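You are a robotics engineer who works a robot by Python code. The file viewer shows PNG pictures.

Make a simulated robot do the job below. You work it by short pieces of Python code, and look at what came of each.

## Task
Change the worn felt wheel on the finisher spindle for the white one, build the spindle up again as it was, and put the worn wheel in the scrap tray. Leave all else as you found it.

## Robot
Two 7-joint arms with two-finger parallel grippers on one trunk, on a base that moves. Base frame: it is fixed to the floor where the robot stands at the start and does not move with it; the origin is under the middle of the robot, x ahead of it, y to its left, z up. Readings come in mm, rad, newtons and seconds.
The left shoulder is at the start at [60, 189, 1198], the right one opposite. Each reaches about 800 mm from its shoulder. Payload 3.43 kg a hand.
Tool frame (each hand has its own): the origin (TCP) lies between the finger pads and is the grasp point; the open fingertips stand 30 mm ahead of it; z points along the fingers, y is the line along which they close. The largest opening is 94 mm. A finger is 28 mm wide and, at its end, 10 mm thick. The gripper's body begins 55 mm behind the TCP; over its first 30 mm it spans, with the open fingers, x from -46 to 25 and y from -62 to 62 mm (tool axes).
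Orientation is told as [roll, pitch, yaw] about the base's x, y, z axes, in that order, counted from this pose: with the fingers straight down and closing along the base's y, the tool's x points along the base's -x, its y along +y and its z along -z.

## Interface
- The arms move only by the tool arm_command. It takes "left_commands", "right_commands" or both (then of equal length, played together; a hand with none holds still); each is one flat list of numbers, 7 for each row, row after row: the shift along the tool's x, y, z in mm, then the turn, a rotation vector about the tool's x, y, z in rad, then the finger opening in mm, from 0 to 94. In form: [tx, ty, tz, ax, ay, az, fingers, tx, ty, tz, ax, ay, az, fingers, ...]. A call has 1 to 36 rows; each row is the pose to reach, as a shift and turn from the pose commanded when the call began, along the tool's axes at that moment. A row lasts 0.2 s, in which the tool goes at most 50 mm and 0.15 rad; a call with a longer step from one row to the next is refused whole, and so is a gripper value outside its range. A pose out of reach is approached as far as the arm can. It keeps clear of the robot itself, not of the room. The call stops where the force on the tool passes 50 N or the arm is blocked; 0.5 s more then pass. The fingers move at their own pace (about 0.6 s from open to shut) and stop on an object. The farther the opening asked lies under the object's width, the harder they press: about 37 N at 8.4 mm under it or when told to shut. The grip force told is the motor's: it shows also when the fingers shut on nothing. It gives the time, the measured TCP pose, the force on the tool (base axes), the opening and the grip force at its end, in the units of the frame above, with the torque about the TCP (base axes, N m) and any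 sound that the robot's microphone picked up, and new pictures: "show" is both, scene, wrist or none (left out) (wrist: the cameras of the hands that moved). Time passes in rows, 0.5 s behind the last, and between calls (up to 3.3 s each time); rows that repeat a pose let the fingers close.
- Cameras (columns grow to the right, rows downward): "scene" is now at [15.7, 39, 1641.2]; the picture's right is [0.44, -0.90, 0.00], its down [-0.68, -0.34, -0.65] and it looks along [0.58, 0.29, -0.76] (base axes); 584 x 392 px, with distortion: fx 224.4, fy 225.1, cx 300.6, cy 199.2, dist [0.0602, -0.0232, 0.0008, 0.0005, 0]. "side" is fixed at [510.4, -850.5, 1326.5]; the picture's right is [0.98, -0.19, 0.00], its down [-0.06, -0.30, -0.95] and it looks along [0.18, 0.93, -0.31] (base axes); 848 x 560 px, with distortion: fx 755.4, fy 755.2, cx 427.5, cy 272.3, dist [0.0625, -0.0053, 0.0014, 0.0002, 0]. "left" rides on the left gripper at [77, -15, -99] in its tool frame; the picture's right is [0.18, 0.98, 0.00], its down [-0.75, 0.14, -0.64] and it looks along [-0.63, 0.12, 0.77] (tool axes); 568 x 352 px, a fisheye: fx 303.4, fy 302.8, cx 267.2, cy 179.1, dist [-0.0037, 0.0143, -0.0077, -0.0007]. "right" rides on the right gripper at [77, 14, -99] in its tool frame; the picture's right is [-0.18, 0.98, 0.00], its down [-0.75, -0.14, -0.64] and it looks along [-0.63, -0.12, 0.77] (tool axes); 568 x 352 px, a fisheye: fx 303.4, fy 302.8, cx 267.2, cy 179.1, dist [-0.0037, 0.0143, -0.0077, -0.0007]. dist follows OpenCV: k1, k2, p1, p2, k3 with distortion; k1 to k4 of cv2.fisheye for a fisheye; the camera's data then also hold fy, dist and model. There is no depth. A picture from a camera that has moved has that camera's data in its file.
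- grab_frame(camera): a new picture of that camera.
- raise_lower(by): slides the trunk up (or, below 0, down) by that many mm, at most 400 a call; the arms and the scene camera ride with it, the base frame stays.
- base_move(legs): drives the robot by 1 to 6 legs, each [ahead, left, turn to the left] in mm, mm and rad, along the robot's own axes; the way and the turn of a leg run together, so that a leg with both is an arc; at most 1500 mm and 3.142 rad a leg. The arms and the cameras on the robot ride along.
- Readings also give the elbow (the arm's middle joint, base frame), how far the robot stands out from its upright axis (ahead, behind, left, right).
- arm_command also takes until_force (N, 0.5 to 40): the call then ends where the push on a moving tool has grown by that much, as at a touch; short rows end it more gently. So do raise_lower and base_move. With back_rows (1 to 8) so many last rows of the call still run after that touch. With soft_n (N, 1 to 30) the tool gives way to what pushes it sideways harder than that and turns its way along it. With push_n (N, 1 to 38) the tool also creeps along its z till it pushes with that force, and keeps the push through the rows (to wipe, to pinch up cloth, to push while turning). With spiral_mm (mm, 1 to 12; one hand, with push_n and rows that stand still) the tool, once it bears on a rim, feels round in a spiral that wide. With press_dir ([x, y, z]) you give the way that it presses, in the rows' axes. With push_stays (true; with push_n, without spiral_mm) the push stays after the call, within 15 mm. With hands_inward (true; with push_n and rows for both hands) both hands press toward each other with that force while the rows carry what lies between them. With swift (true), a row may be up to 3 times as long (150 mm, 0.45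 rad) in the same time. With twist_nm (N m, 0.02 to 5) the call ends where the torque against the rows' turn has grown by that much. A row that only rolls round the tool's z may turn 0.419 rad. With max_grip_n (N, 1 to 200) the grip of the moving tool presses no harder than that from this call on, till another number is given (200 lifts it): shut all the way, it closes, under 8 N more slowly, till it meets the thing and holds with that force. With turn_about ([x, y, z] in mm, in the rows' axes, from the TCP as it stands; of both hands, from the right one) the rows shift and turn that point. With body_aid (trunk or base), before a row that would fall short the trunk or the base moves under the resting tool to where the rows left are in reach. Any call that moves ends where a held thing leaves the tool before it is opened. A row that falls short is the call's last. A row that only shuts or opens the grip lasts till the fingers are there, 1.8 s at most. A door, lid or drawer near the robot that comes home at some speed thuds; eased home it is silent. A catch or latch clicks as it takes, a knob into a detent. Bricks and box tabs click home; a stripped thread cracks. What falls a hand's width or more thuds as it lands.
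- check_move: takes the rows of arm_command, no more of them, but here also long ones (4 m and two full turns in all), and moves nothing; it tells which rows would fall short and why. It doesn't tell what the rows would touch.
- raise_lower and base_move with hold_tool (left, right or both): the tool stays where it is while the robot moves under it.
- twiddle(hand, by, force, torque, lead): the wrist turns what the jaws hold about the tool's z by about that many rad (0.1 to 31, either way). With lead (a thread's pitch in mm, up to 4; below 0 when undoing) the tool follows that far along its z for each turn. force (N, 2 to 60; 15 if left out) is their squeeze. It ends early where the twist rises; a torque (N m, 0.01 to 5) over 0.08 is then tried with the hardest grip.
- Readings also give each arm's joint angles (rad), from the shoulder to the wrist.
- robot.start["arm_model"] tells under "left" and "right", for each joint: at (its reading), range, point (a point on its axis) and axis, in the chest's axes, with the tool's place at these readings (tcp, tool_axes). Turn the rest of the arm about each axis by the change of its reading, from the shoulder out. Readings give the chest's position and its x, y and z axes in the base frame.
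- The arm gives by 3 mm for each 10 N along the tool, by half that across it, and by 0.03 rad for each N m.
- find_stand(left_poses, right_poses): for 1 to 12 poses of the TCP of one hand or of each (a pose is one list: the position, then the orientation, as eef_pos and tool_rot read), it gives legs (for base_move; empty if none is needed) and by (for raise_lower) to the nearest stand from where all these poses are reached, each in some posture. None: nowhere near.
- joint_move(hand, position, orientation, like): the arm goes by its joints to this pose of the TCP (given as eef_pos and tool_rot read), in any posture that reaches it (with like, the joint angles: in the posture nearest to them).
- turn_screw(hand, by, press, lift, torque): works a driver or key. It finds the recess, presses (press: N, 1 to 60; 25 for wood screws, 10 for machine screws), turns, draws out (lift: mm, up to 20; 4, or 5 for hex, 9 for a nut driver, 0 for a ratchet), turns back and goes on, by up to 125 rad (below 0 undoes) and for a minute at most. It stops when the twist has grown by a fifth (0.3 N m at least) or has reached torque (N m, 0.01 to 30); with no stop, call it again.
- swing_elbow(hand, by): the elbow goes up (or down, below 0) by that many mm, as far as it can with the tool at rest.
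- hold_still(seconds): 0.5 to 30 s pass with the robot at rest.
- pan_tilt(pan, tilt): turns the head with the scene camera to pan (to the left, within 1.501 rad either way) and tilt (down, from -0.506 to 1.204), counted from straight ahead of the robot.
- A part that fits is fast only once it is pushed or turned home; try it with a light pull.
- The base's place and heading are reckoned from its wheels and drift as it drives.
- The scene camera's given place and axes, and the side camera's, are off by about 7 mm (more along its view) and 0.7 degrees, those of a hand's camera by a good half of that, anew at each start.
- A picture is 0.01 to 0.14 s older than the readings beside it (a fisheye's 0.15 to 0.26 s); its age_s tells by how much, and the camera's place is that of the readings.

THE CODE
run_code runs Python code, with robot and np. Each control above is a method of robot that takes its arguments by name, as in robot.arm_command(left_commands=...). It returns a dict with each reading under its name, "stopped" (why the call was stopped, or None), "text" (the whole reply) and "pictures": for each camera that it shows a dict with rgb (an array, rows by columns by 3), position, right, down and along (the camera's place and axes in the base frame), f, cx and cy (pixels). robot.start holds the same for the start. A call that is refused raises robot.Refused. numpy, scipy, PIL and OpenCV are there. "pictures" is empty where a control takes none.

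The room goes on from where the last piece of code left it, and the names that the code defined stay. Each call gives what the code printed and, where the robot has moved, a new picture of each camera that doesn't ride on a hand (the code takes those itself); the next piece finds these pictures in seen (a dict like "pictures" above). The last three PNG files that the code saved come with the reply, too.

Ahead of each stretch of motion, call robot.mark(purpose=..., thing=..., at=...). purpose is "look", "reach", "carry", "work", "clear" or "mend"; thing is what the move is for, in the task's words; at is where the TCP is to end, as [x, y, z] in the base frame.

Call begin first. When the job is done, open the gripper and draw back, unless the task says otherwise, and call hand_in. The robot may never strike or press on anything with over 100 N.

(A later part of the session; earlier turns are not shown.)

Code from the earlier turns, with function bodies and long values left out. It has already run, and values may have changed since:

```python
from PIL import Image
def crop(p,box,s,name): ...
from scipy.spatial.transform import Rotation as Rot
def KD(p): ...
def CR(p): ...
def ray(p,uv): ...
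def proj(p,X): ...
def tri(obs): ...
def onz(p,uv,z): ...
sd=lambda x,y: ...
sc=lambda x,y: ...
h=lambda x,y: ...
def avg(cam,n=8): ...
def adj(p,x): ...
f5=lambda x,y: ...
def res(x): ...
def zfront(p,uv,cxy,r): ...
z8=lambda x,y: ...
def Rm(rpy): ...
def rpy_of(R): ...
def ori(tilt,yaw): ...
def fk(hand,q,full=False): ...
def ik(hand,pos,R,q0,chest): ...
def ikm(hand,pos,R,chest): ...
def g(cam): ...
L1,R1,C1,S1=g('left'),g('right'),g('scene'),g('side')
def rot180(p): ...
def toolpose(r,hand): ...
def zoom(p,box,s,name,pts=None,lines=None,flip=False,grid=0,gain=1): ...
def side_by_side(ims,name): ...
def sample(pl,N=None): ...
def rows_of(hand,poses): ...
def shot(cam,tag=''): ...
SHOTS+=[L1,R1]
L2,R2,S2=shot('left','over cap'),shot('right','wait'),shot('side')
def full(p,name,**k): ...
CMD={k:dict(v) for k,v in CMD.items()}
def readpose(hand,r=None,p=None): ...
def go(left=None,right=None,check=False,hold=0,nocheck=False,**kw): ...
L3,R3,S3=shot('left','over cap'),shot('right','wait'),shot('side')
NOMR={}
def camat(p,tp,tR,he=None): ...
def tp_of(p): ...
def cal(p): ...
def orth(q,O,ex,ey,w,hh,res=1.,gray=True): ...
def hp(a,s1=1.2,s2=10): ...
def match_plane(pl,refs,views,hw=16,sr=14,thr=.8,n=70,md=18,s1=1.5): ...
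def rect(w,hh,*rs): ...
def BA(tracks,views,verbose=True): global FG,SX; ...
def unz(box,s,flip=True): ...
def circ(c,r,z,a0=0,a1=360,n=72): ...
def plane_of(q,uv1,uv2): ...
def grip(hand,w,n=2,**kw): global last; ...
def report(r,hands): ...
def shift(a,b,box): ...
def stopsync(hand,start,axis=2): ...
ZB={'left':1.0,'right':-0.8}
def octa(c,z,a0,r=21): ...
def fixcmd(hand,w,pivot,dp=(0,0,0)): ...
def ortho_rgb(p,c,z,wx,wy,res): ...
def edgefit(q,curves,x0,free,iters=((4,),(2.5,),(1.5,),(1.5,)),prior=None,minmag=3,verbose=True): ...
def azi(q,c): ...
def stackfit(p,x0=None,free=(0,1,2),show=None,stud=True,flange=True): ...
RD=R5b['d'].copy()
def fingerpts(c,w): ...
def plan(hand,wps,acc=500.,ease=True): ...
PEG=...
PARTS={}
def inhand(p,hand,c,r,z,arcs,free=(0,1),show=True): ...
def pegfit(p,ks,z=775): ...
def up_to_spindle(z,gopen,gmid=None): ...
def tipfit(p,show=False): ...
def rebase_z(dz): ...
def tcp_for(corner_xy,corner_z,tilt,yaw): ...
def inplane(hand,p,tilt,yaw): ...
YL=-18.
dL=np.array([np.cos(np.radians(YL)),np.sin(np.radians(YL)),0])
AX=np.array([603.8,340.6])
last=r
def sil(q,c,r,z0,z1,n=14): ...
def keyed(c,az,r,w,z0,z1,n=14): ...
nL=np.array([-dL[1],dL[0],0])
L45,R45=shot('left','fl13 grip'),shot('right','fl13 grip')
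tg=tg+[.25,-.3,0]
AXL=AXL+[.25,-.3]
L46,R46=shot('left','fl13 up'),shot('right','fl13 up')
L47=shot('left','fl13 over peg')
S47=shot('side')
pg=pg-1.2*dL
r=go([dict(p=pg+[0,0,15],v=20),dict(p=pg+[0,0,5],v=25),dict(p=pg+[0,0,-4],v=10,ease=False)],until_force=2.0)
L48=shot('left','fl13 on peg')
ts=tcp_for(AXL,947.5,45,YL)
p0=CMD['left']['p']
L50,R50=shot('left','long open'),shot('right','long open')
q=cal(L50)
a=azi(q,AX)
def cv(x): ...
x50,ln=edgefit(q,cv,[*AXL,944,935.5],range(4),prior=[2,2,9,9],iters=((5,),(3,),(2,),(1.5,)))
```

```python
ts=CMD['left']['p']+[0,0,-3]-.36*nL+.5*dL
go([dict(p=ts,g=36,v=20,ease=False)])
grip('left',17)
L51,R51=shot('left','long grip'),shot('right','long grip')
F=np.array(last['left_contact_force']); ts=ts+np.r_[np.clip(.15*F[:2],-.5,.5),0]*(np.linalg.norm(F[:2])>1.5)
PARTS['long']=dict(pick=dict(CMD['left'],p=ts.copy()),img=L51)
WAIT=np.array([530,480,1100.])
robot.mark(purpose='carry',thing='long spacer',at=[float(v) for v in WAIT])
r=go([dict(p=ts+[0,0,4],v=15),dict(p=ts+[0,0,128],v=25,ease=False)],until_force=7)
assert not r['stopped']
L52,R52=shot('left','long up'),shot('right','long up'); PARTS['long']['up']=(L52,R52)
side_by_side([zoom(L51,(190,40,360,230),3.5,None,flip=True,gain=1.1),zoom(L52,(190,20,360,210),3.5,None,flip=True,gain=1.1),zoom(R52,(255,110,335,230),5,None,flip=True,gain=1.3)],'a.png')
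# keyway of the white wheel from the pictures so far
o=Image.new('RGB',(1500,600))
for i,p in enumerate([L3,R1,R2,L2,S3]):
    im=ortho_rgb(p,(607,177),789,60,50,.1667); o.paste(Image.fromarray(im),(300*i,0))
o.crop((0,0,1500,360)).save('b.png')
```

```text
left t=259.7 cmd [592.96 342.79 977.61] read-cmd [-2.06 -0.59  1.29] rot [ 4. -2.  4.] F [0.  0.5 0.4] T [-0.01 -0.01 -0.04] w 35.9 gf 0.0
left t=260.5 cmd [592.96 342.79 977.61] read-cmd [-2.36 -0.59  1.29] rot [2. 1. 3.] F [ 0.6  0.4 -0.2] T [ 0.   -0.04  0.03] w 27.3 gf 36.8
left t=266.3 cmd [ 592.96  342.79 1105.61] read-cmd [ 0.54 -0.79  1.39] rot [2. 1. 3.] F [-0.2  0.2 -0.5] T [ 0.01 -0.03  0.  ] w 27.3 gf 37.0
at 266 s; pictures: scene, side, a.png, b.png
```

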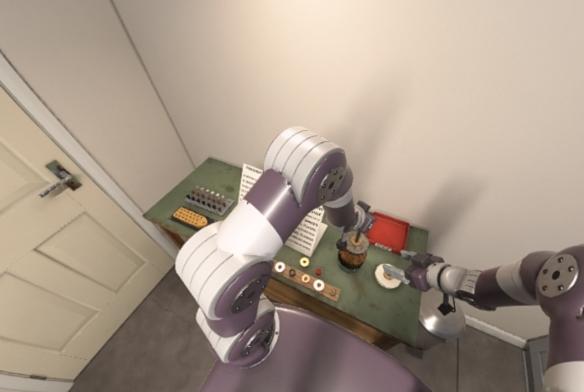

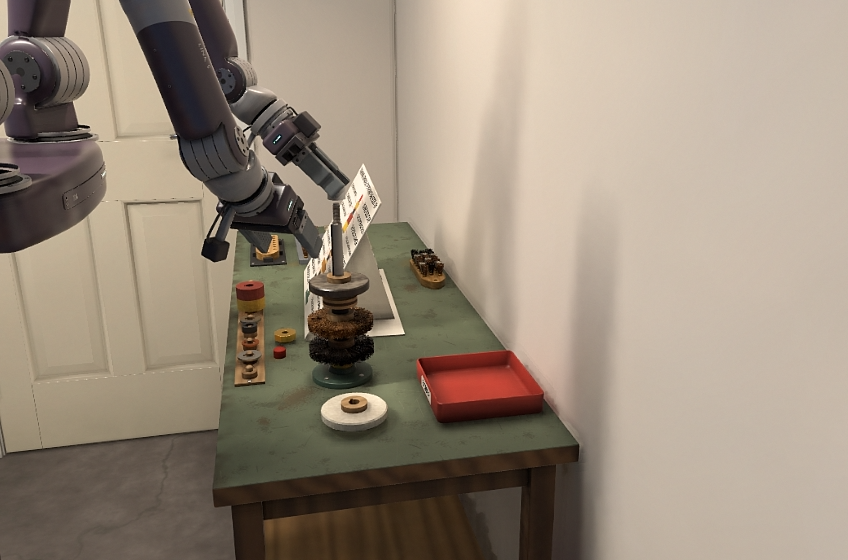

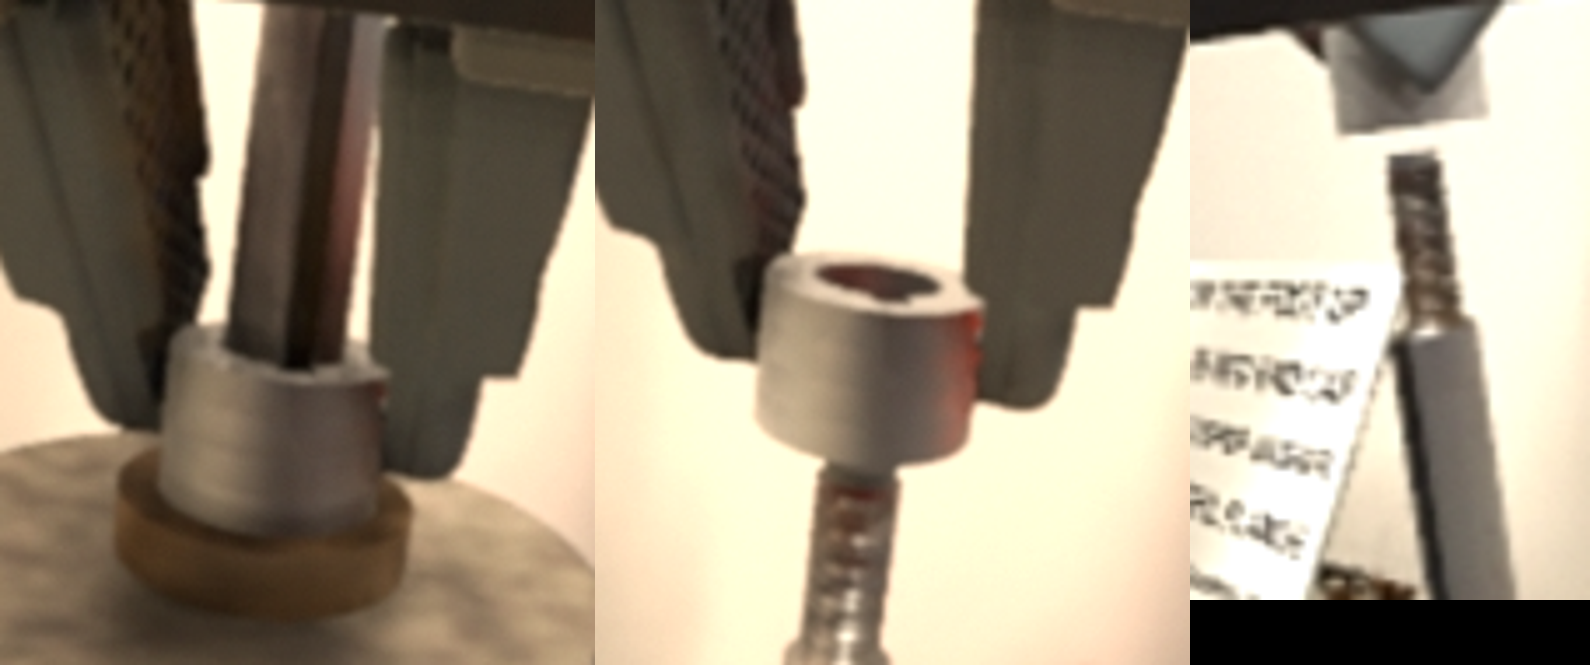

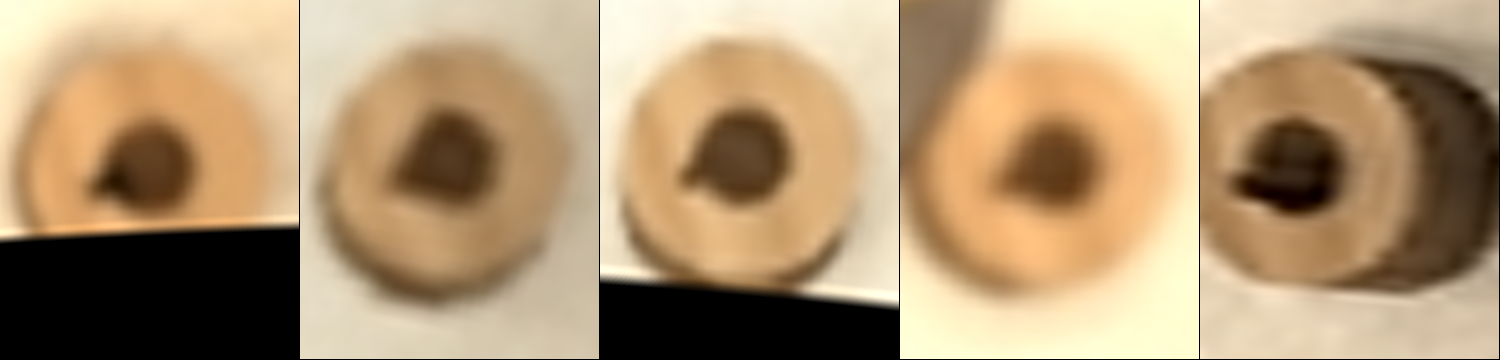

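```python
YR=60.; dR=np.array([np.cos(np.radians(YR)),np.sin(np.radians(YR)),0]); nR=np.array([-dR[1],dR[0],0])
AXR=np.array([604.0,340.2])
tw=tcp_for(AXR,936.5,45,YR)
p0=CMD['left']['p']
wl=[dict(p=p0+[0,0,5],v=80,b=4),dict(p=WAIT,v=220)]
wr=[dict(p=CMD['right']['p']+[0,0,-25]+8*dR,v=60,b=15),dict(p=tw-60*dR+[0,0,12],v=160,b=25,g=58),dict(p=tw-15*dR+[0,0,6],v=100)]
robot.mark(purpose='reach',thing='worn felt wheel',at=[float(v) for v in tw])
r=go(wl,wr); print(r['left_joint angles'],r['right_joint angles'])
L53,R53=shot('left','wait'),shot('right','worn pre')
full(L53,'a.png'); full(R53,'b.png')
```

```text
left t=269.4 cmd [ 530.  480. 1100.] read-cmd [1.5 1.  0.3] rot [-1.  1. -0.] F [-0.4  0.6  0.1] T [ 0.   -0.02 -0.03] w 27.3 gf 37.0
right t=269.4 cmd [590.84 317.41 973.61] read-cmd [-1.24 -1.61 -0.41] rot [-3. -6. -1.] F [ 0.1  0.5 -0.3] T [ 0.    0.03 -0.01] w 58.7 gf 0.1
[0.192, 0.035, 0.77, 2.155, -0.621, -0.632, 0.15] [-0.246, 0.489, 1.121, 1.182, -1.15, -0.585, 0.447]
at 269 s; pictures: scene, side, a.png, b.png
```

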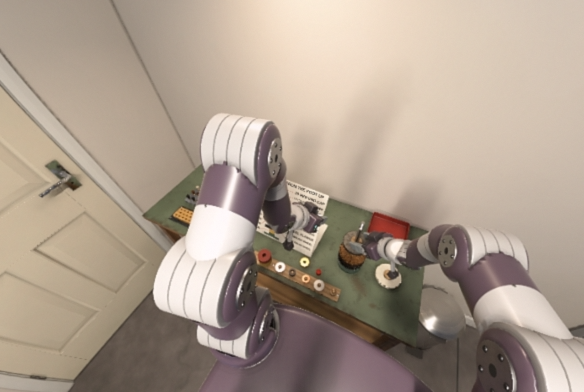

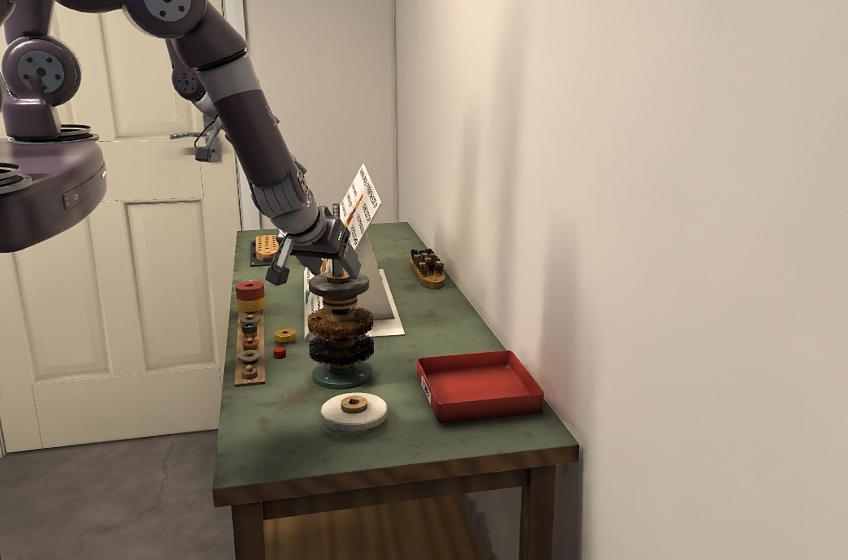

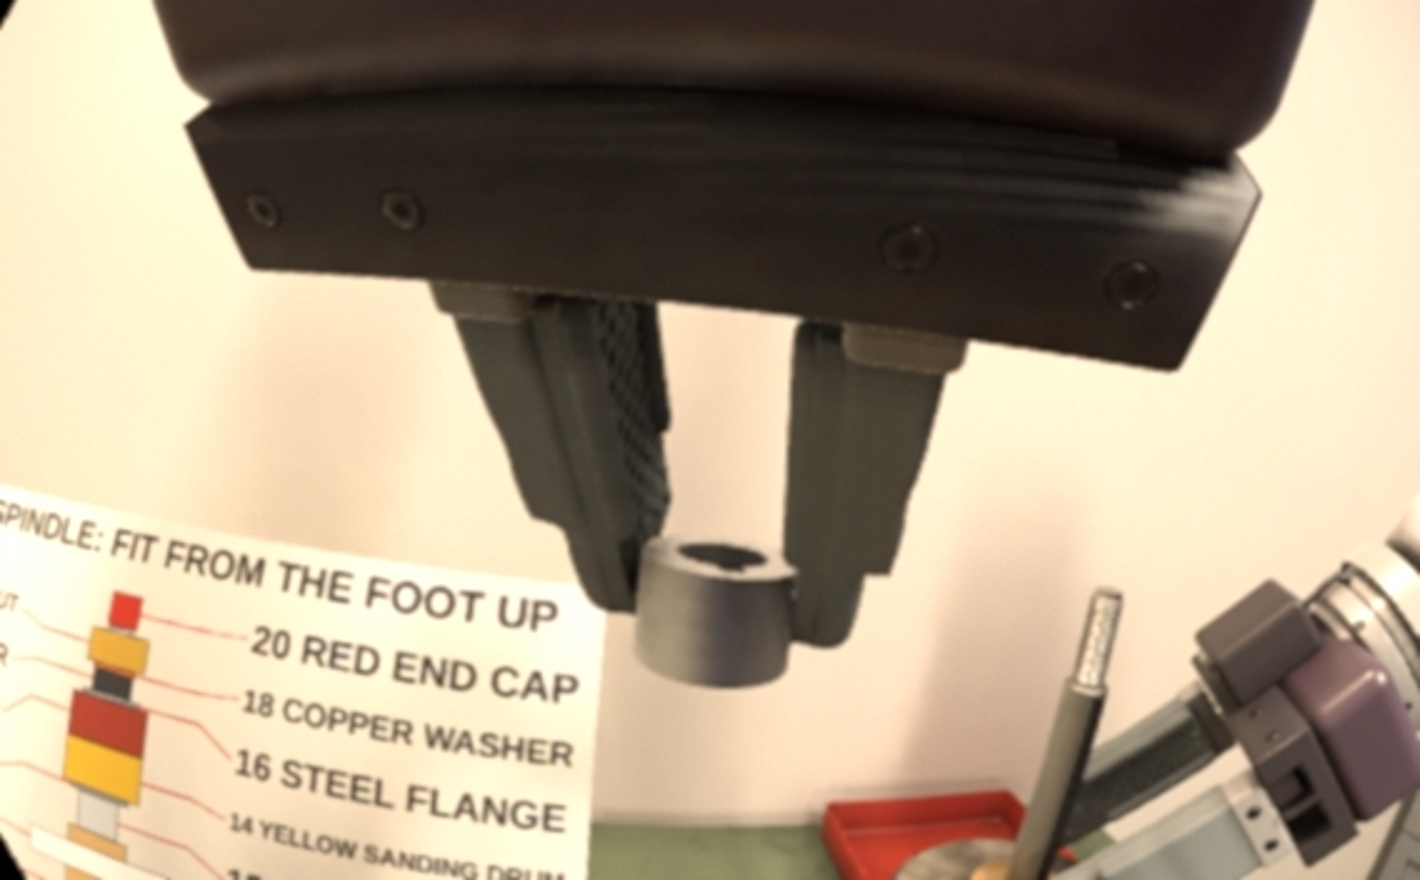

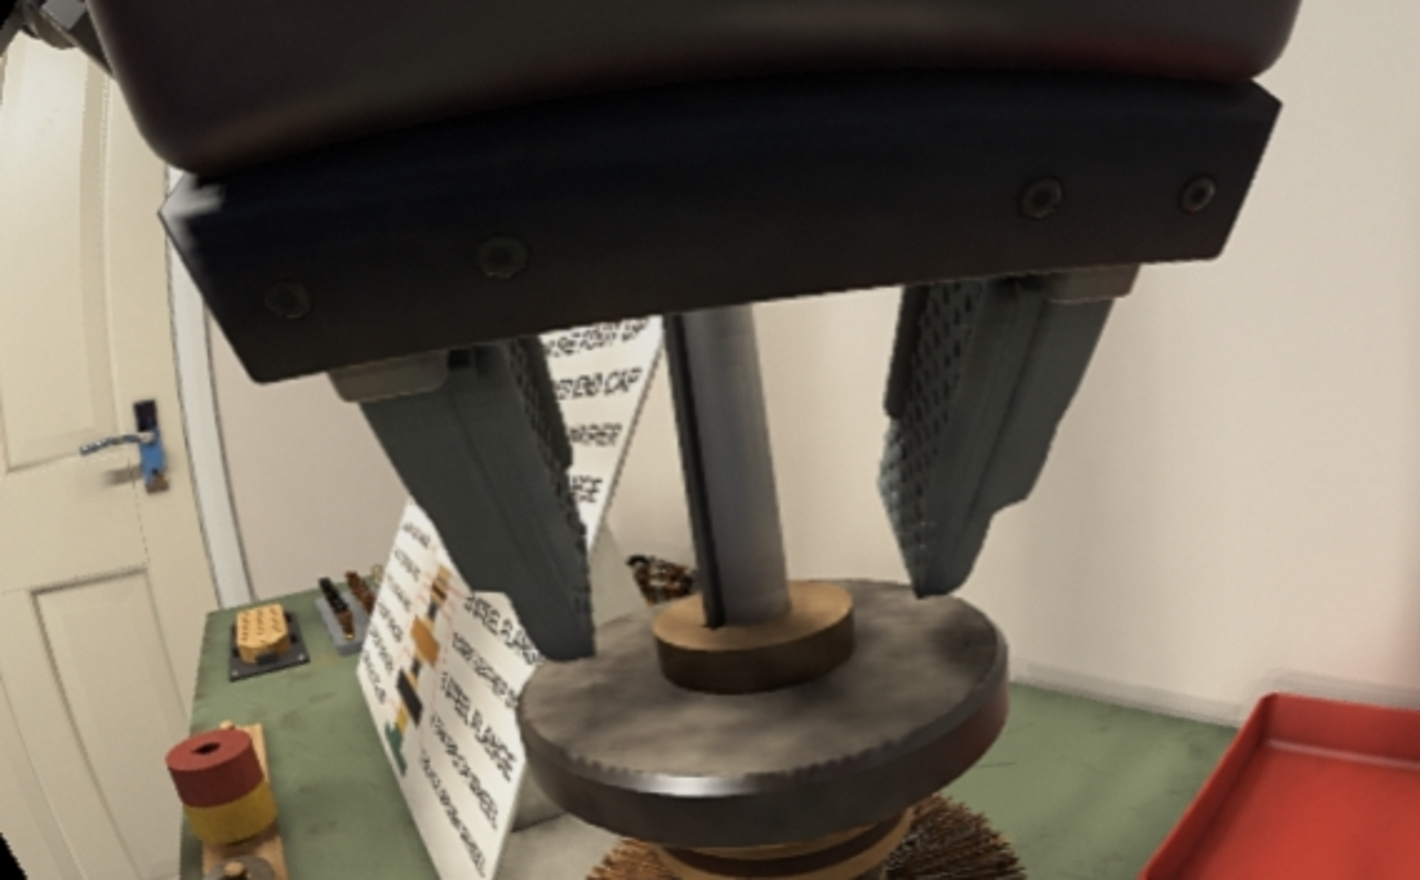

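```python
def hubfit(p,c,ztop,rh=19.6,free=(0,1,2,4,5),wheel=True,prior=None,rw=48,far=False):
    q=cal(p); a=azi(q,c)
    def cv(x):
        o=[circ(x[:2],x[3],x[2],a-75,a+75,26),circ(x[:2],x[3],x[2]-x[4],a-70,a+70,26)]+sil(q,x[:2],x[3],x[2]-6.5,x[2]-1.5,6)
        o+=[circ(x[:2],x[3],x[2],a+105,a+145,10),circ(x[:2],x[3],x[2],a-145,a-105,10)] if not far else [circ(x[:2],x[3],x[2],a+110,a+250,26)]
        if wheel: o+=sil(q,x[:2],x[5],x[2]-18,x[2]-11,8)
        return o
    return edgefit(q,cv,[*c,ztop,rh,8,rw],free,iters=((5,),(3,),(2,),(1.5,)),prior=prior,minmag=2)
x53,ln=hubfit(R53,AXR,944)
print('lateral',(x53[:2]-AXR)@nR[:2],'fwd',(x53[:2]-AXR)@dR[:2])
qL=cal(L53); xs,ls=edgefit(qL,lambda x:sil(qL,x[:2],7.6,975,1020)+sil(qL,x[:2],5.5,1035,1058),[*AX],(0,1),prior=[1,1])
cR=CMD['right']; box=cR['p']+np.array([[-25,61,-55],[25,61,-55],[-25,-61,-55],[13.6,30,30],[-13.6,30,30],[-13.6,-30,30],[-14,39,-45],[14,39,-45]])@cR['R'].T
side_by_side([zoom(R53,(150,10,380,180),3.6,None,flip=True,lines=ln,gain=1.2),zoom(L53,(10,0,170,130),4.6,None,flip=True,lines=ls,pts=proj(qL,box))],'a.png')
```

```text
code58:3: RuntimeWarning: invalid value encountered in arccos
  v=np.array(c)-q['position'][:2]; D=np.linalg.norm(v); a=np.arctan2(-v[1],-v[0]); b=np.arccos(r/D)
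  fit [602.75 337.77 942.68  19.6    8.8   48.8 ] n 94 / 100 mad 0.17
lateral -0.12659076959815013 fwd -2.72814784357547
  fit [601.   339.96] n 54 / 56 mad 0.18
at 269 s; pictures: a.png
```

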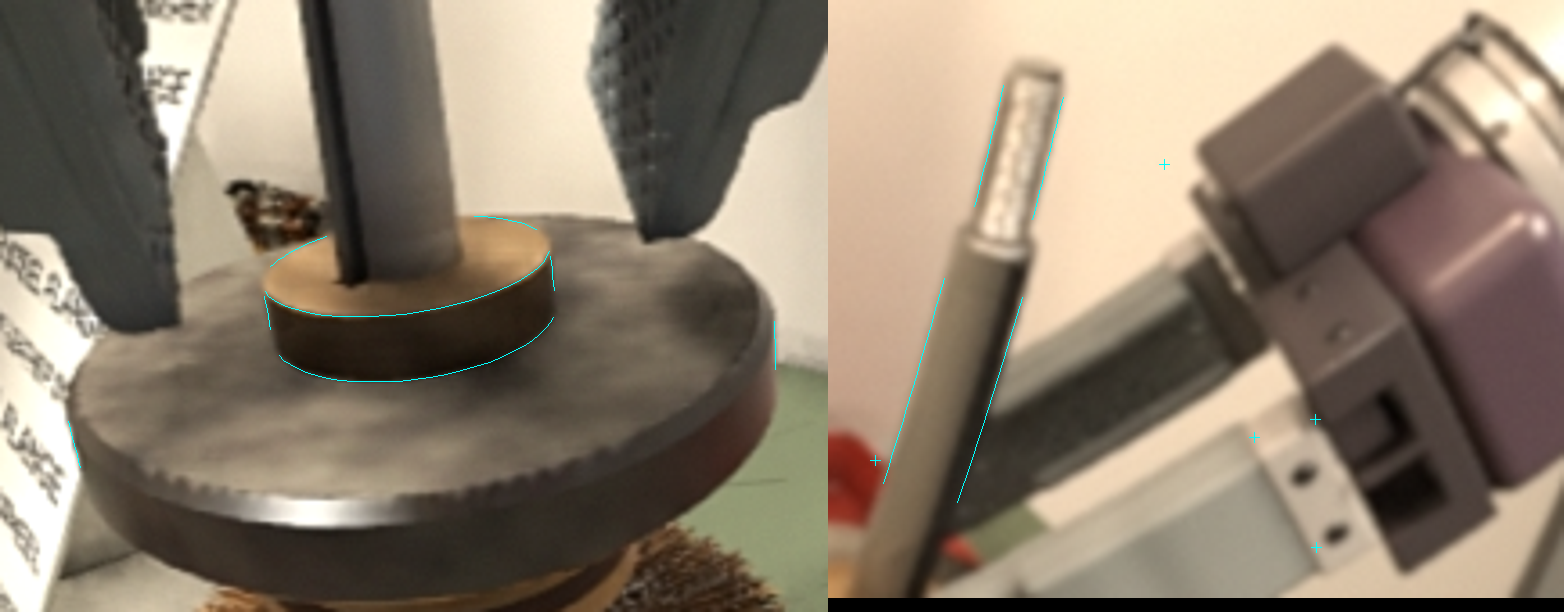

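```python
ZB['right']=0.
tw=tcp_for(AXR-.5*dR[:2],938,45,YR)
go(right=[dict(p=tw,g=52,v=50,ease=False)])
r=go(right=[dict(p=tw+[0,0,-8],v=9,ease=False)],until_force=2.0)
assert r['stopped']; stopsync('right',None)
R54=shot('right','worn touch')
grip('right',28)
R55,L55=shot('right','worn grip'),shot('left','worn grip')
side_by_side([zoom(p,(160,30,370,180),3.6,None,flip=True,gain=1.3) for p in(R54,R55)],'a.png')
```

```text
right t=270.2 cmd [598.09 329.97 969.11] read-cmd [-1.19 -1.47  0.99] rot [-5. -5. -2.] F [0.9 0.5 0.4] T [ 0.01  0.01 -0.01] w 52.2 gf 0.0
right t=271.8 cmd [598.09 329.97 961.11] read-cmd [ 0.01 -0.97  2.49] rot [-2. -7. -1.] F [-0.7  0.6  0.9] T [ 0.02  0.01 -0.01] w 52.2 gf 0.3
  STOP: stopped in row 5 (right hand): the force on the tool changed by as much as was asked; the commanded pose now lies on the row's line, as far along as the tool got | stopped in row 5 (right hand): the force on the tool changed by as much as was asked; the commanded pose now lies on the row's line, as far along as the tool got
  synced [598.09 329.97 963.29] [598.1 329.  963.6] [598.41 330.29 962.98]
right t=272.5 cmd [598.09 329.97 963.29] read-cmd [ 0.01 -0.87  0.41] rot [-1. -3.  0.] F [0.9 0.1 0.5] T [ 0.04  0.06 -0.02] w 38.4 gf 37.1
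at 273 s; pictures: scene, side, a.png
```

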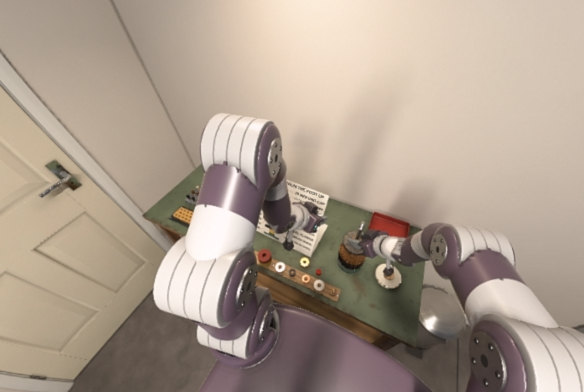

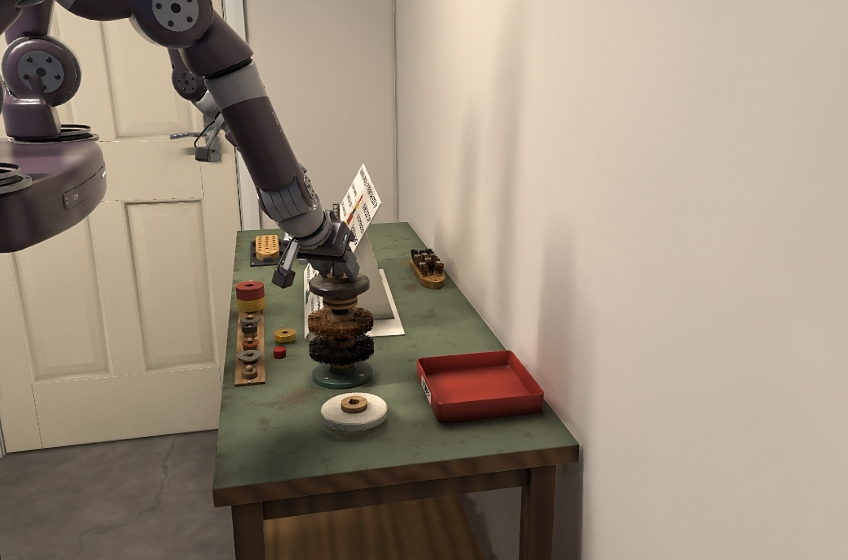

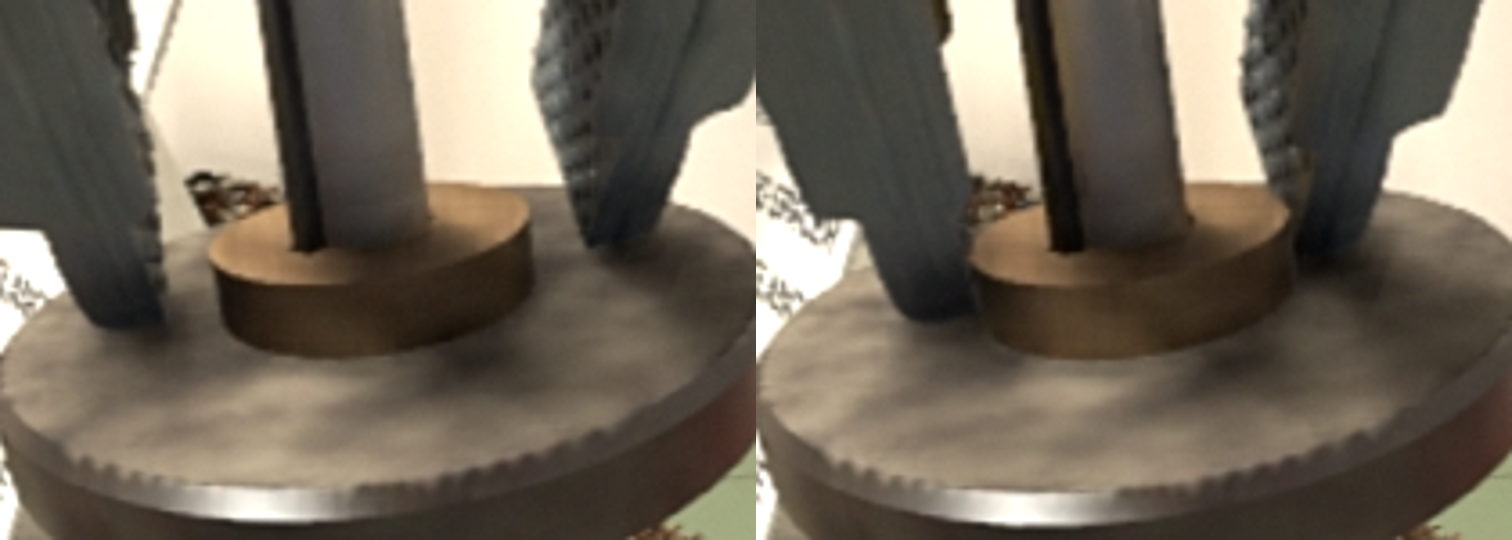

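```python
ws=[]
for p in SHOTS:
    if p['cam']=='right' and p['tag'] in('cap grip','nut up','worn pre','worn touch','worn grip'):
        Rc=p['cmd']['right']['R']; ws+=[Rot.from_matrix((CR(p).T@NOMR['right'])@Rc.T).as_rotvec(),Rot.from_matrix(Rm(p['r']['right_tool_rot'])@Rc.T).as_rotvec()]
ws=np.array(ws); print(1000*ws.T.round(4)); wm=ws.mean(0); print(1000*wm)
qR=cal(R55); xs,ls=edgefit(qR,lambda x:[np.linspace(s[0],s[-1],14)+np.outer(np.linspace(-20,20,14)*x[2],nR) for s in sil(qR,x[:2],7.6,950,990)[:1]],[*AXR,0],(0,2)); 
fl=lambda x,y:(568-x/2.5-.5,352-y/2.5-.5)
print('tray',tri([(cal(R2),fl(762,718)),(cal(L3),fl(838,652)),(cal(S3),sd(692,735))]),tri([(cal(R2),fl(985,708)),(cal(L3),fl(1091,678)),(cal(S3),sd(765,890)),(cal(R1),fl(870,430))]),tri([(cal(R2),fl(958,584)),(cal(L3),fl(1074,477)),(cal(R1),fl(822,310))]),tri([(cal(R2),fl(775,595)),(cal(L3),fl(861,452)),(cal(S3),sd(1018,703))]))
print('white hub',tri([(cal(R2),fl(947,852)),(cal(L3),fl(1028,861)),(cal(S3),sd(468,880)),(cal(R1),fl(870,551)),(cal(L2),fl(1286,793))]))
fixcmd('right',wm*np.array([.85,.85,.5]),CMD['right']['p'].copy())
R55['cmd']['right']=dict(CMD['right']); L55['cmd']['right']=dict(CMD['right'])
x55,ln=hubfit(R55,AXR,941.5,rh=19.5,wheel=False,free=(0,1,2,4))
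WORN=dict(pick=dict(CMD['right']),hub=CMD['right']['R'].T@(x55[:3]-CMD['right']['p'])); print(WORN['hub'])
tw=CMD['right']['p'].copy(); RW=CMD['right']['R'].copy()
def Rz(deg): return Rot.from_euler('z',np.radians(deg)).as_matrix()
for cx,cy,yw in((800,222,10),(792,218,15)):
    tt=tcp_for([cx,cy],763+21.5,45,yw)
    seq=[(tw+[0,0,80],RW,28),(tw+[0,0,165],RW,28),(tw+[60,-80,165],Rz(-15)@RW,28),(tt+[0,0,200],Rz(yw-60)@RW,28),(tt+[0,0,80],Rz(yw-60)@RW,28),(tt,Rz(yw-60)@RW,28)]
    print(tt,robot.check_move(right_commands=rows_of('right',seq))['text'])
```

```text
[[-0.3 -2.6 -0.3 -2.6 -1.  -2.6 -2.2 -3.  -4.1 -2.1 -3.7 -1.2]
 [-6.7 -5.8 -6.7 -5.8 -7.3 -5.8 -6.9 -6.4 -5.4 -6.9 -3.2 -3.4]
 [ 0.4 -0.6  0.4 -0.6  1.6 -0.6 -0.8 -1.3 -2.5 -1.3 -2.5  0.3]]
[-2.16 -5.86 -0.61]
  fit [603.93 340.2    0.  ] n 14 / 14 mad 0.08
tray (array([729.97, 306.82, 795.07]), [3.3, 1.7, 2.1]) (array([730.38, 142.47, 795.53]), [2.2, 1.0, 0.2, 2.8]) (array([896.29, 143.98, 793.74]), [1.9, 0.5, 2.1]) (array([892.93, 309.94, 794.75]), [1.4, 2.0, 0.8])
white hub (array([608.45, 179.83, 792.85]), [0.6, 1.0, 0.5, 0.9, 0.6])
  fit [601.75 336.88 942.07  19.5    8.64  48.  ] n 76 / 84 mad 0.22
[ 9.5   0.4  20.52]
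[788.86 220.04 815.61] every row is in reach
[781.07 215.07 815.61] every row is in reach
at 273 s; pictures: scene, side
```

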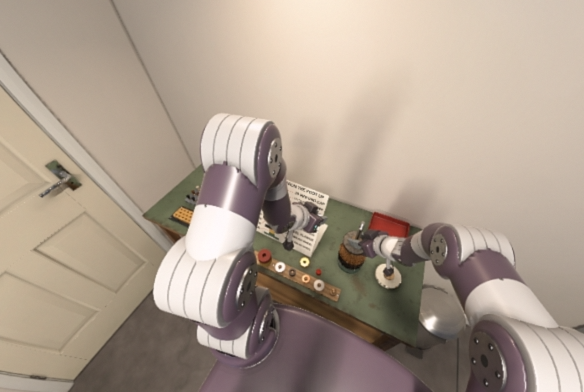

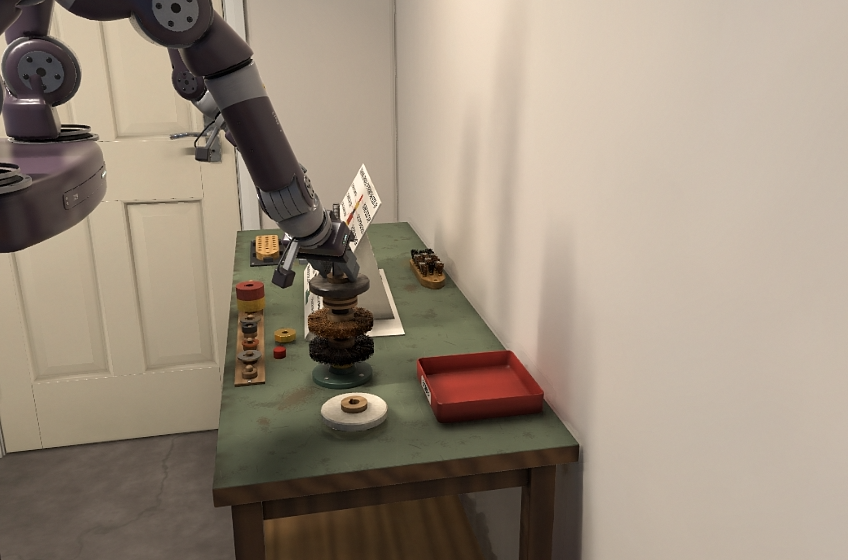

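```python
tt=tcp_for([803,223],763+21.5,45,10)
robot.mark(purpose='carry',thing='worn felt wheel',at=[float(v) for v in tt])
r=go(right=[dict(p=tw+[0,0,4],v=15),dict(p=tw+[0,0,105],v=25,ease=False)],until_force=9)
assert not r['stopped']
R56,L56=shot('right','worn mid'),shot('left','worn mid')
r=go(right=[dict(p=tw+[0,0,160],v=25,ease=False)],until_force=9)
assert not r['stopped']
R57,L57=shot('right','worn up'),shot('left','worn up'); print(r['right_joint angles'])
side_by_side([zoom(R57,(140,0,390,180),3.2,None,flip=True,gain=1.3),zoom(L57,(30,20,210,200),3.6,None,flip=True)],'a.png')
zoom(L56,(30,0,210,180),4,'b.png',flip=True)
```

```text
right t=277.4 cmd [ 598.09  329.97 1068.29] read-cmd [-0.99 -0.07  0.71] rot [-1. -1.  1.] F [ 0.1  0.5 -0.7] T [-0.03  0.02 -0.01] w 38.4 gf 37.0
right t=280.2 cmd [ 598.09  329.97 1123.29] read-cmd [-0.49 -1.97  2.41] rot [-1. -1.  1.] F [-1.   0.4  0.3] T [-0.01 -0.02  0.  ] w 38.4 gf 36.1
[-0.274, 0.234, 0.749, 1.566, -1.515, -0.513, 0.901]
at 280 s; pictures: scene, side, a.png, b.png
```

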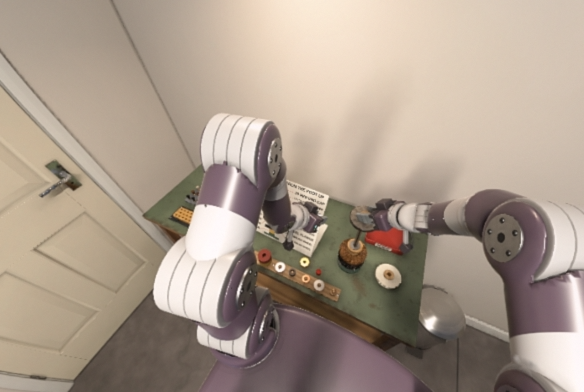

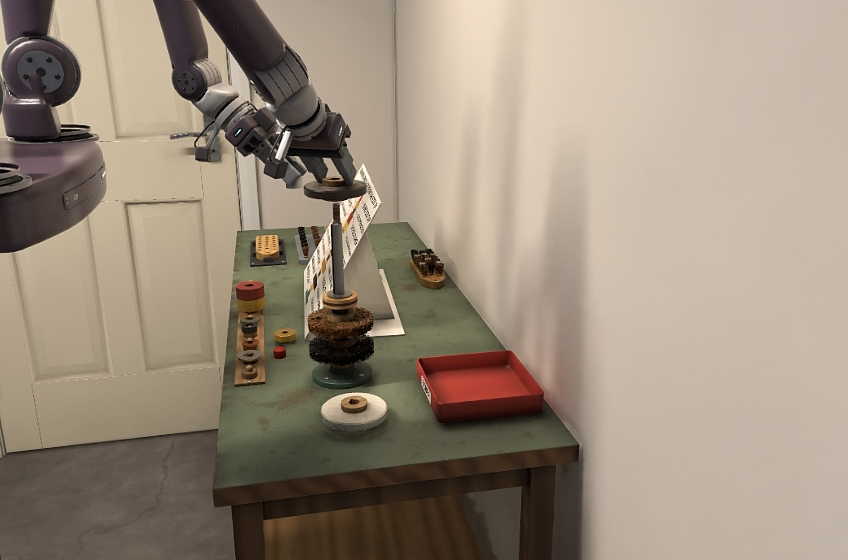

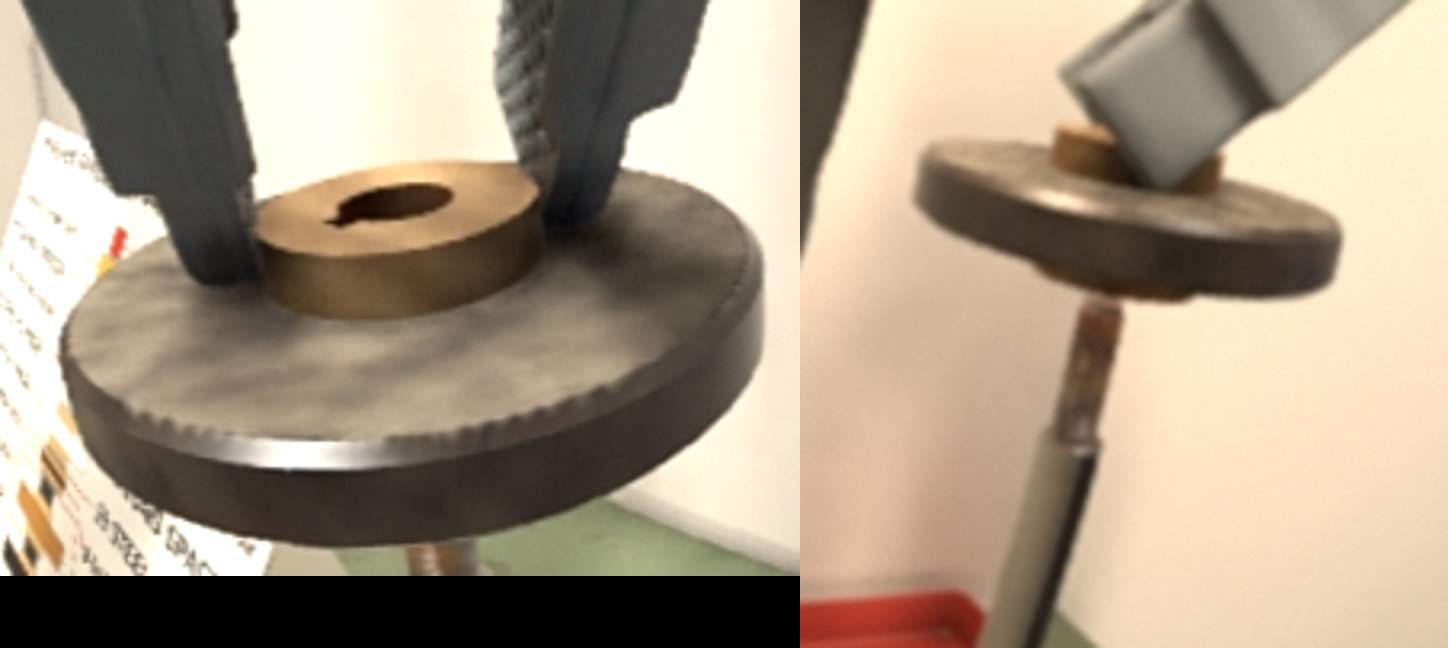

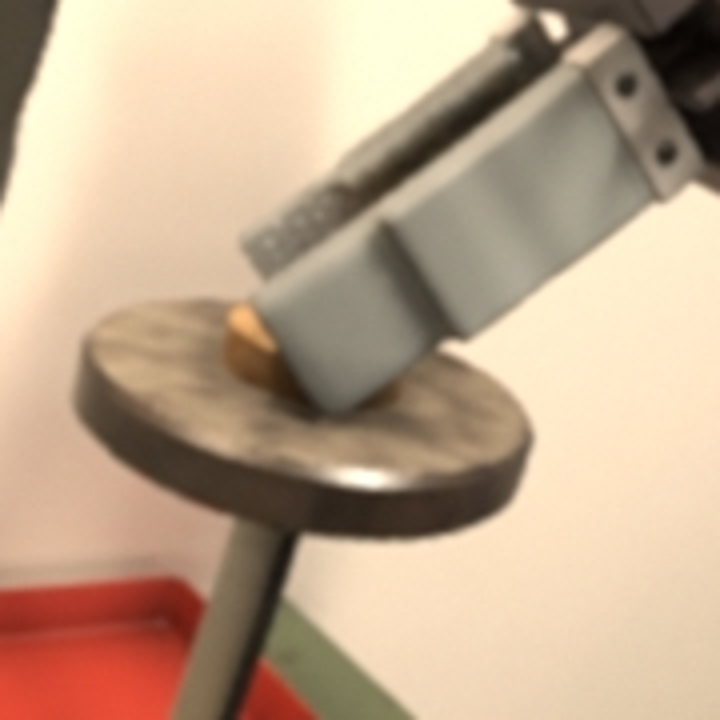

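```python
WORN.update(up=(R57,L57),mid=(R56,L56))
Rt=Rz(-50)@RW
w=[dict(p=tw+[0,0,167],v=60,b=5),dict(p=[670,245,1115],o=Rz(-25)@RW,b=50,v=200),dict(p=tt+[-15,0,130],o=Rt,b=50,v=220),dict(p=tt+[0,0,60],v=180,b=15),dict(p=tt+[0,0,10],v=120)]
ps=go(right=w,check=True); q=np.array(last['right_joint angles']); ch=np.array(last['chest position'])
for p,R,_ in ps['right'][::3]:
    q,e=ik('right',p,R,q,ch); print(p,q,round(e,1))
WH=np.array([608.5,179.8]); YP=-7.
dP=Rz(YP)@[1,0,0]; tp_=tcp_for(WH,784,45,YP); RP=Rz(YP-60)@RW
seq=ps['right']+[(tt+[0,0,40],Rt,52),(tt+[-60,0,70],Rt,52),(tp_+[40,0,70],RP,52),(tp_-30*dP+[0,0,40],RP,52),(tp_,RP,52),(tp_+[0,0,150],RP,52),(tp_+[0,20,310],Rz(-35)@RW,52),(tw+[0,0,165],RW,52),(tw,RW,52)]
print(robot.check_move(right_commands=rows_of('right',seq))['text'],len(seq))
```

```text
17 rows every row is in reach
[ 599.22  328.63 1129.56] [-0.27  0.47  0.31  1.85 -1.37 -0.52  0.74] 0.0
[ 647.35  271.78 1119.79] [-0.19  0.51  0.3   1.82 -1.12 -0.43  0.66] 0.0
[ 710.3   235.96 1051.12] [-0.17  0.74  0.36  1.58 -0.58 -0.35  0.35] 0.0
[774.41 222.03 943.34] [-0.2   1.13  0.41  1.06  0.1  -0.24 -0.08] 0.0
[791.86 221.04 854.8 ] [-0.19  1.55  0.21  0.79  0.09 -0.19 -0.08] 0.0
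[791.86 221.04 825.92] [-0.19  1.7   0.13  0.69  0.11 -0.16 -0.1 ] 0.0
right hand would fall short: row 24, 25, 26 (row 24: joint 3, 5 at its end (1 is at the shoulder); short by 81.0 mm and 0.279 rad; another posture of the arm reaches the last pose; with body_aid the robot looks for a place from which the rows are in reach) 26
at 280 s; pictures: scene, side
```

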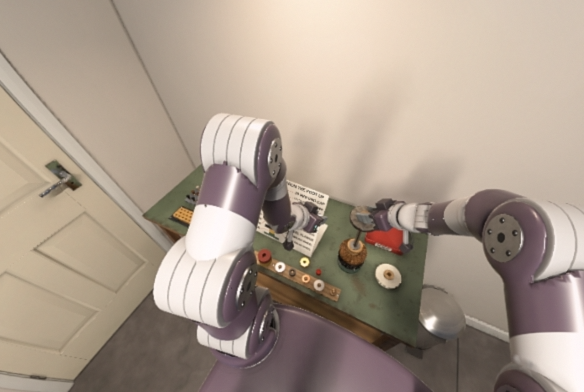

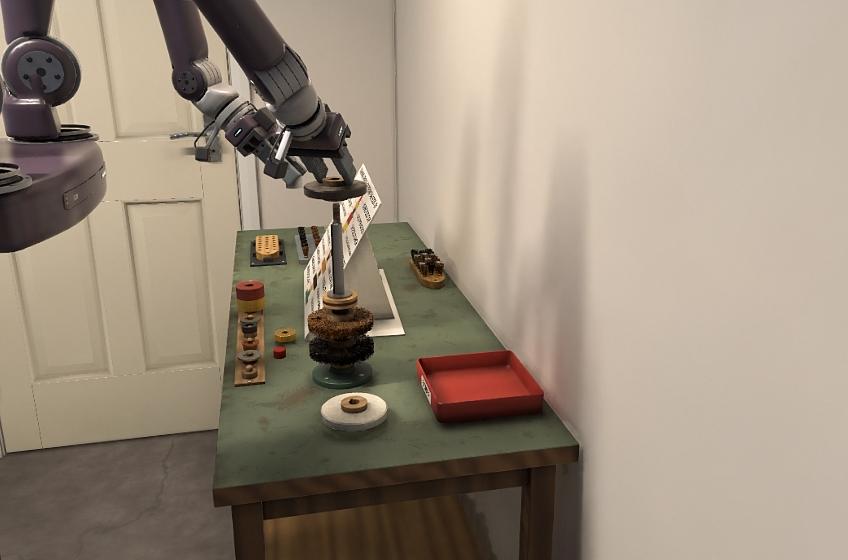

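```python
base=ps['right'][1::2]+[ps['right'][-1],(tt,Rt,52),(tt+[0,0,40],Rt,52),(tt+[-60,0,70],Rt,52),(tp_+[40,0,70],RP,52),(tp_-30*dP+[0,0,40],RP,52),(tp_,RP,52)]
def chk(hand,seq): return robot.check_move(**{hand+'_commands':rows_of(hand,seq)})['text'][:230]
print(len(base))
for nm,tail in dict(a=[(tp_+[0,0,60],RP,52),(tp_+[0,10,170],Rz(-25)@RW,52),(tp_+[0,30,290],RW,52),(tw+[0,-60,165],RW,52),(tw+[0,0,165],RW,52),(tw,RW,52)],
  b=[(tp_+[0,0,60],RP,52),(tp_+[0,0,120],RW,52),(tp_+[0,30,290],RW,52),(tw+[0,-60,165],RW,52),(tw+[0,0,165],RW,52),(tw,RW,52)]).items():
    print(nm,chk('right',base+tail))
    print(nm,'no tray',chk('right',[(tw+[0,-100,165],RW,52),(tp_+[0,0,120],Rz(-30)@RW,52),(tp_,RP,52)]+tail))
```

```text
15
a right hand would fall short: row 17, 18, 19, 20, 21 (row 17: joint 3, 5, 7 at its end (1 is at the shoulder); short by 81.0 mm and 0.541 rad; another posture of the arm reaches the last pose; with body_aid the robot looks for a pl
a no tray every row is in reach
b right hand would fall short: row 17, 18, 19, 20, 21 (row 17: joint 3, 5, 7 at its end (1 is at the shoulder); short by 50.0 mm and 0.977 rad; another posture of the arm reaches the last pose; with body_aid the robot looks for a pl
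b no tray every row is in reach
at 280 s; pictures: scene, side
```

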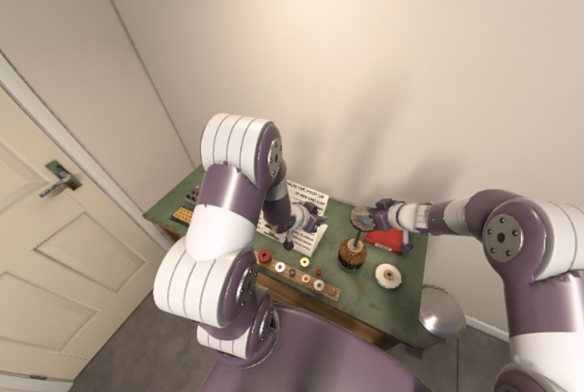

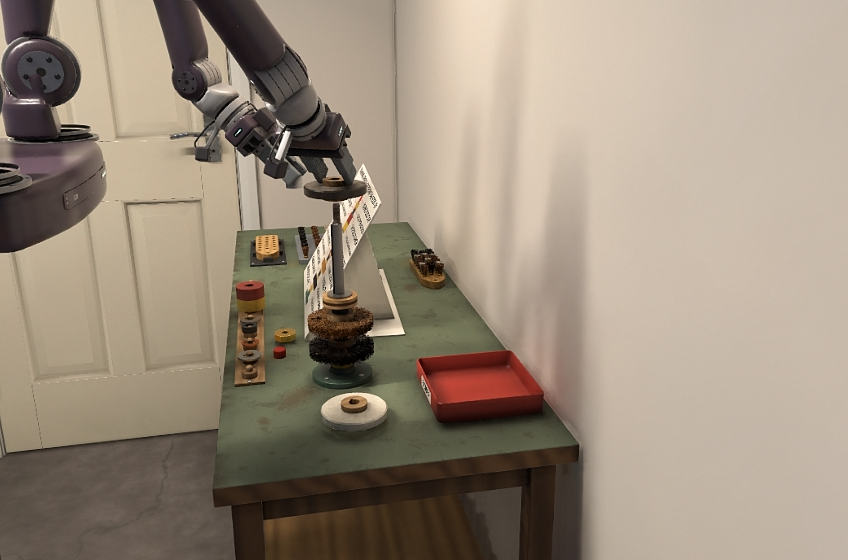

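```python
tail=[(tp_+[0,0,60],RP,52),(tp_+[0,10,170],Rz(-25)@RW,52),(tp_+[0,30,290],RW,52),(tw+[0,-60,165],RW,52),(tw+[0,0,165],RW,52),(tw,RW,52)]
for cx,cy,yw,tl in((792,215,10,45),(792,215,10,50),(795,220,20,45),(795,220,20,50),(795,220,0,45)):
    Rt=Rm(ori(tl,yw)); tt=tcp_for([cx,cy],763+21.5,tl,yw)
    w=[dict(p=tw+[0,0,167],v=60,b=5),dict(p=[650,235,1110],o=Rz(-22)@RW,b=50,v=200),dict(p=[700,205,960],o=Rm(ori((45+tl)/2,yw+5)),b=50,v=220),dict(p=tt+[0,0,65],o=Rt,v=200,b=40),dict(p=tt+[0,0,10],v=120)]
    pr=sample(plan('right',w))
    seq=pr+[(tt,Rt,52),(tt+[0,0,40],Rt,52),(tt+[-60,0,60],Rt,52),(tp_+[40,0,70],RP,52),(tp_,RP,52)]+tail
    print(cx,cy,yw,tl,len(seq),chk('right',seq))
```

```text
792 215 10 45 28 every row is in reach
792 215 10 50 28 every row is in reach
795 220 20 45 28 every row is in reach
795 220 20 50 28 every row is in reach
795 220 0 45 29 every row is in reach
at 280 s; pictures: scene, side
```

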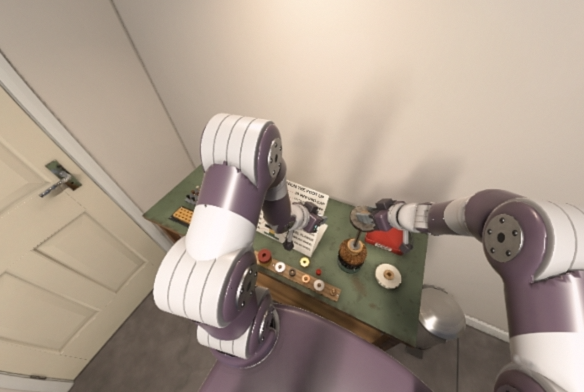

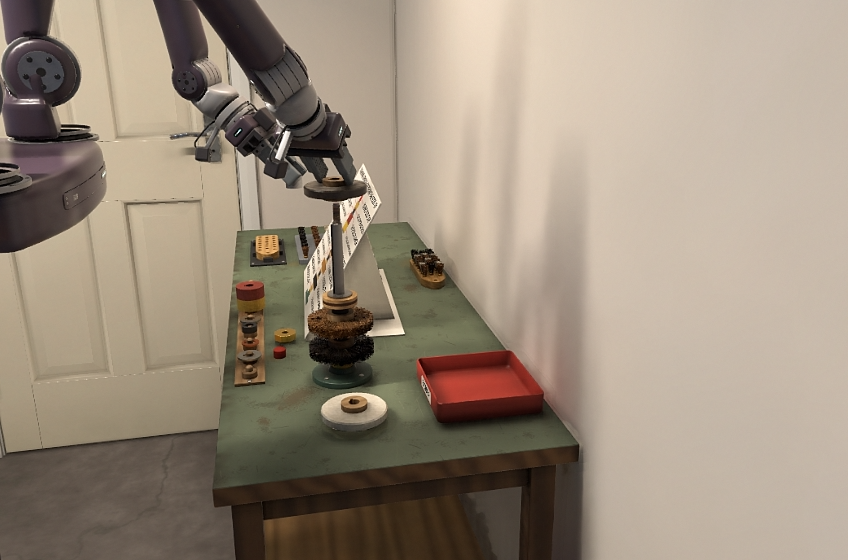

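```python
cx,cy,yw,tl=797,220,10,46
Rt=Rm(ori(tl,yw)); tt=tcp_for([cx,cy],763+21.5,tl,yw)
robot.mark(purpose='carry',thing='worn felt wheel',at=[float(v) for v in tt])
w=[dict(p=tw+[0,0,167],v=60,b=5),dict(p=[650,235,1110],o=Rz(-22)@RW,b=50,v=200),dict(p=[700,205,960],o=Rm(ori(46,yw+5)),b=50,v=220),dict(p=tt+[0,0,70],o=Rt,v=200,b=35),dict(p=tt+[0,0,9],v=120,ease=False)]
pr=sample(plan('right',w)); s=chk('right',pr+[(tt,Rt,52),(tt+[0,0,40],Rt,52),(tt+[-60,0,60],Rt,52),(tp_+[40,0,70],RP,52),(tp_,RP,52)]+tail); print(s); assert 'every' in s
go(right=w)
r=go(right=[dict(p=tt+[0,0,-8],v=12,ease=False)],until_force=2.5)
if r['stopped']: stopsync('right',None)
print(r['right_joint angles'],r['chest position'])
R58=shot('right','worn in tray'); full(R58,'a.png')
```

```text
every row is in reach
right t=284.3 cmd [785.33 217.94 824.41] read-cmd [-0.33 -1.34  0.89] rot [3. 0. 3.] F [-0.2  0.5 -1.6] T [0.04 0.   0.  ] w 38.4 gf 37.0
right t=285.9 cmd [785.33 217.94 807.41] read-cmd [-0.93  0.16 10.59] rot [3. 0. 5.] F [ 0.3 -1.2  1. ] T [ 0.   -0.03 -0.01] w 38.4 gf 37.2
  STOP: stopped in row 6 (right hand): the force on the tool changed by as much as was asked; the commanded pose now lies on the row's line, as far along as the tool got | stopped in row 6 (right hand): the force on the tool changed by as much as was asked; the commanded pose now lies on the row's line, as far along as the tool got
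  synced [785.33 217.94 817.77] [784.4 218.1 818. ] [785.32 217.45 817.55]
[-0.182, 1.607, 0.639, 0.096, -0.103, -0.007, 0.108] [110.9, 291.9, 1257.4]
at 286 s; pictures: scene, side, a.png
```

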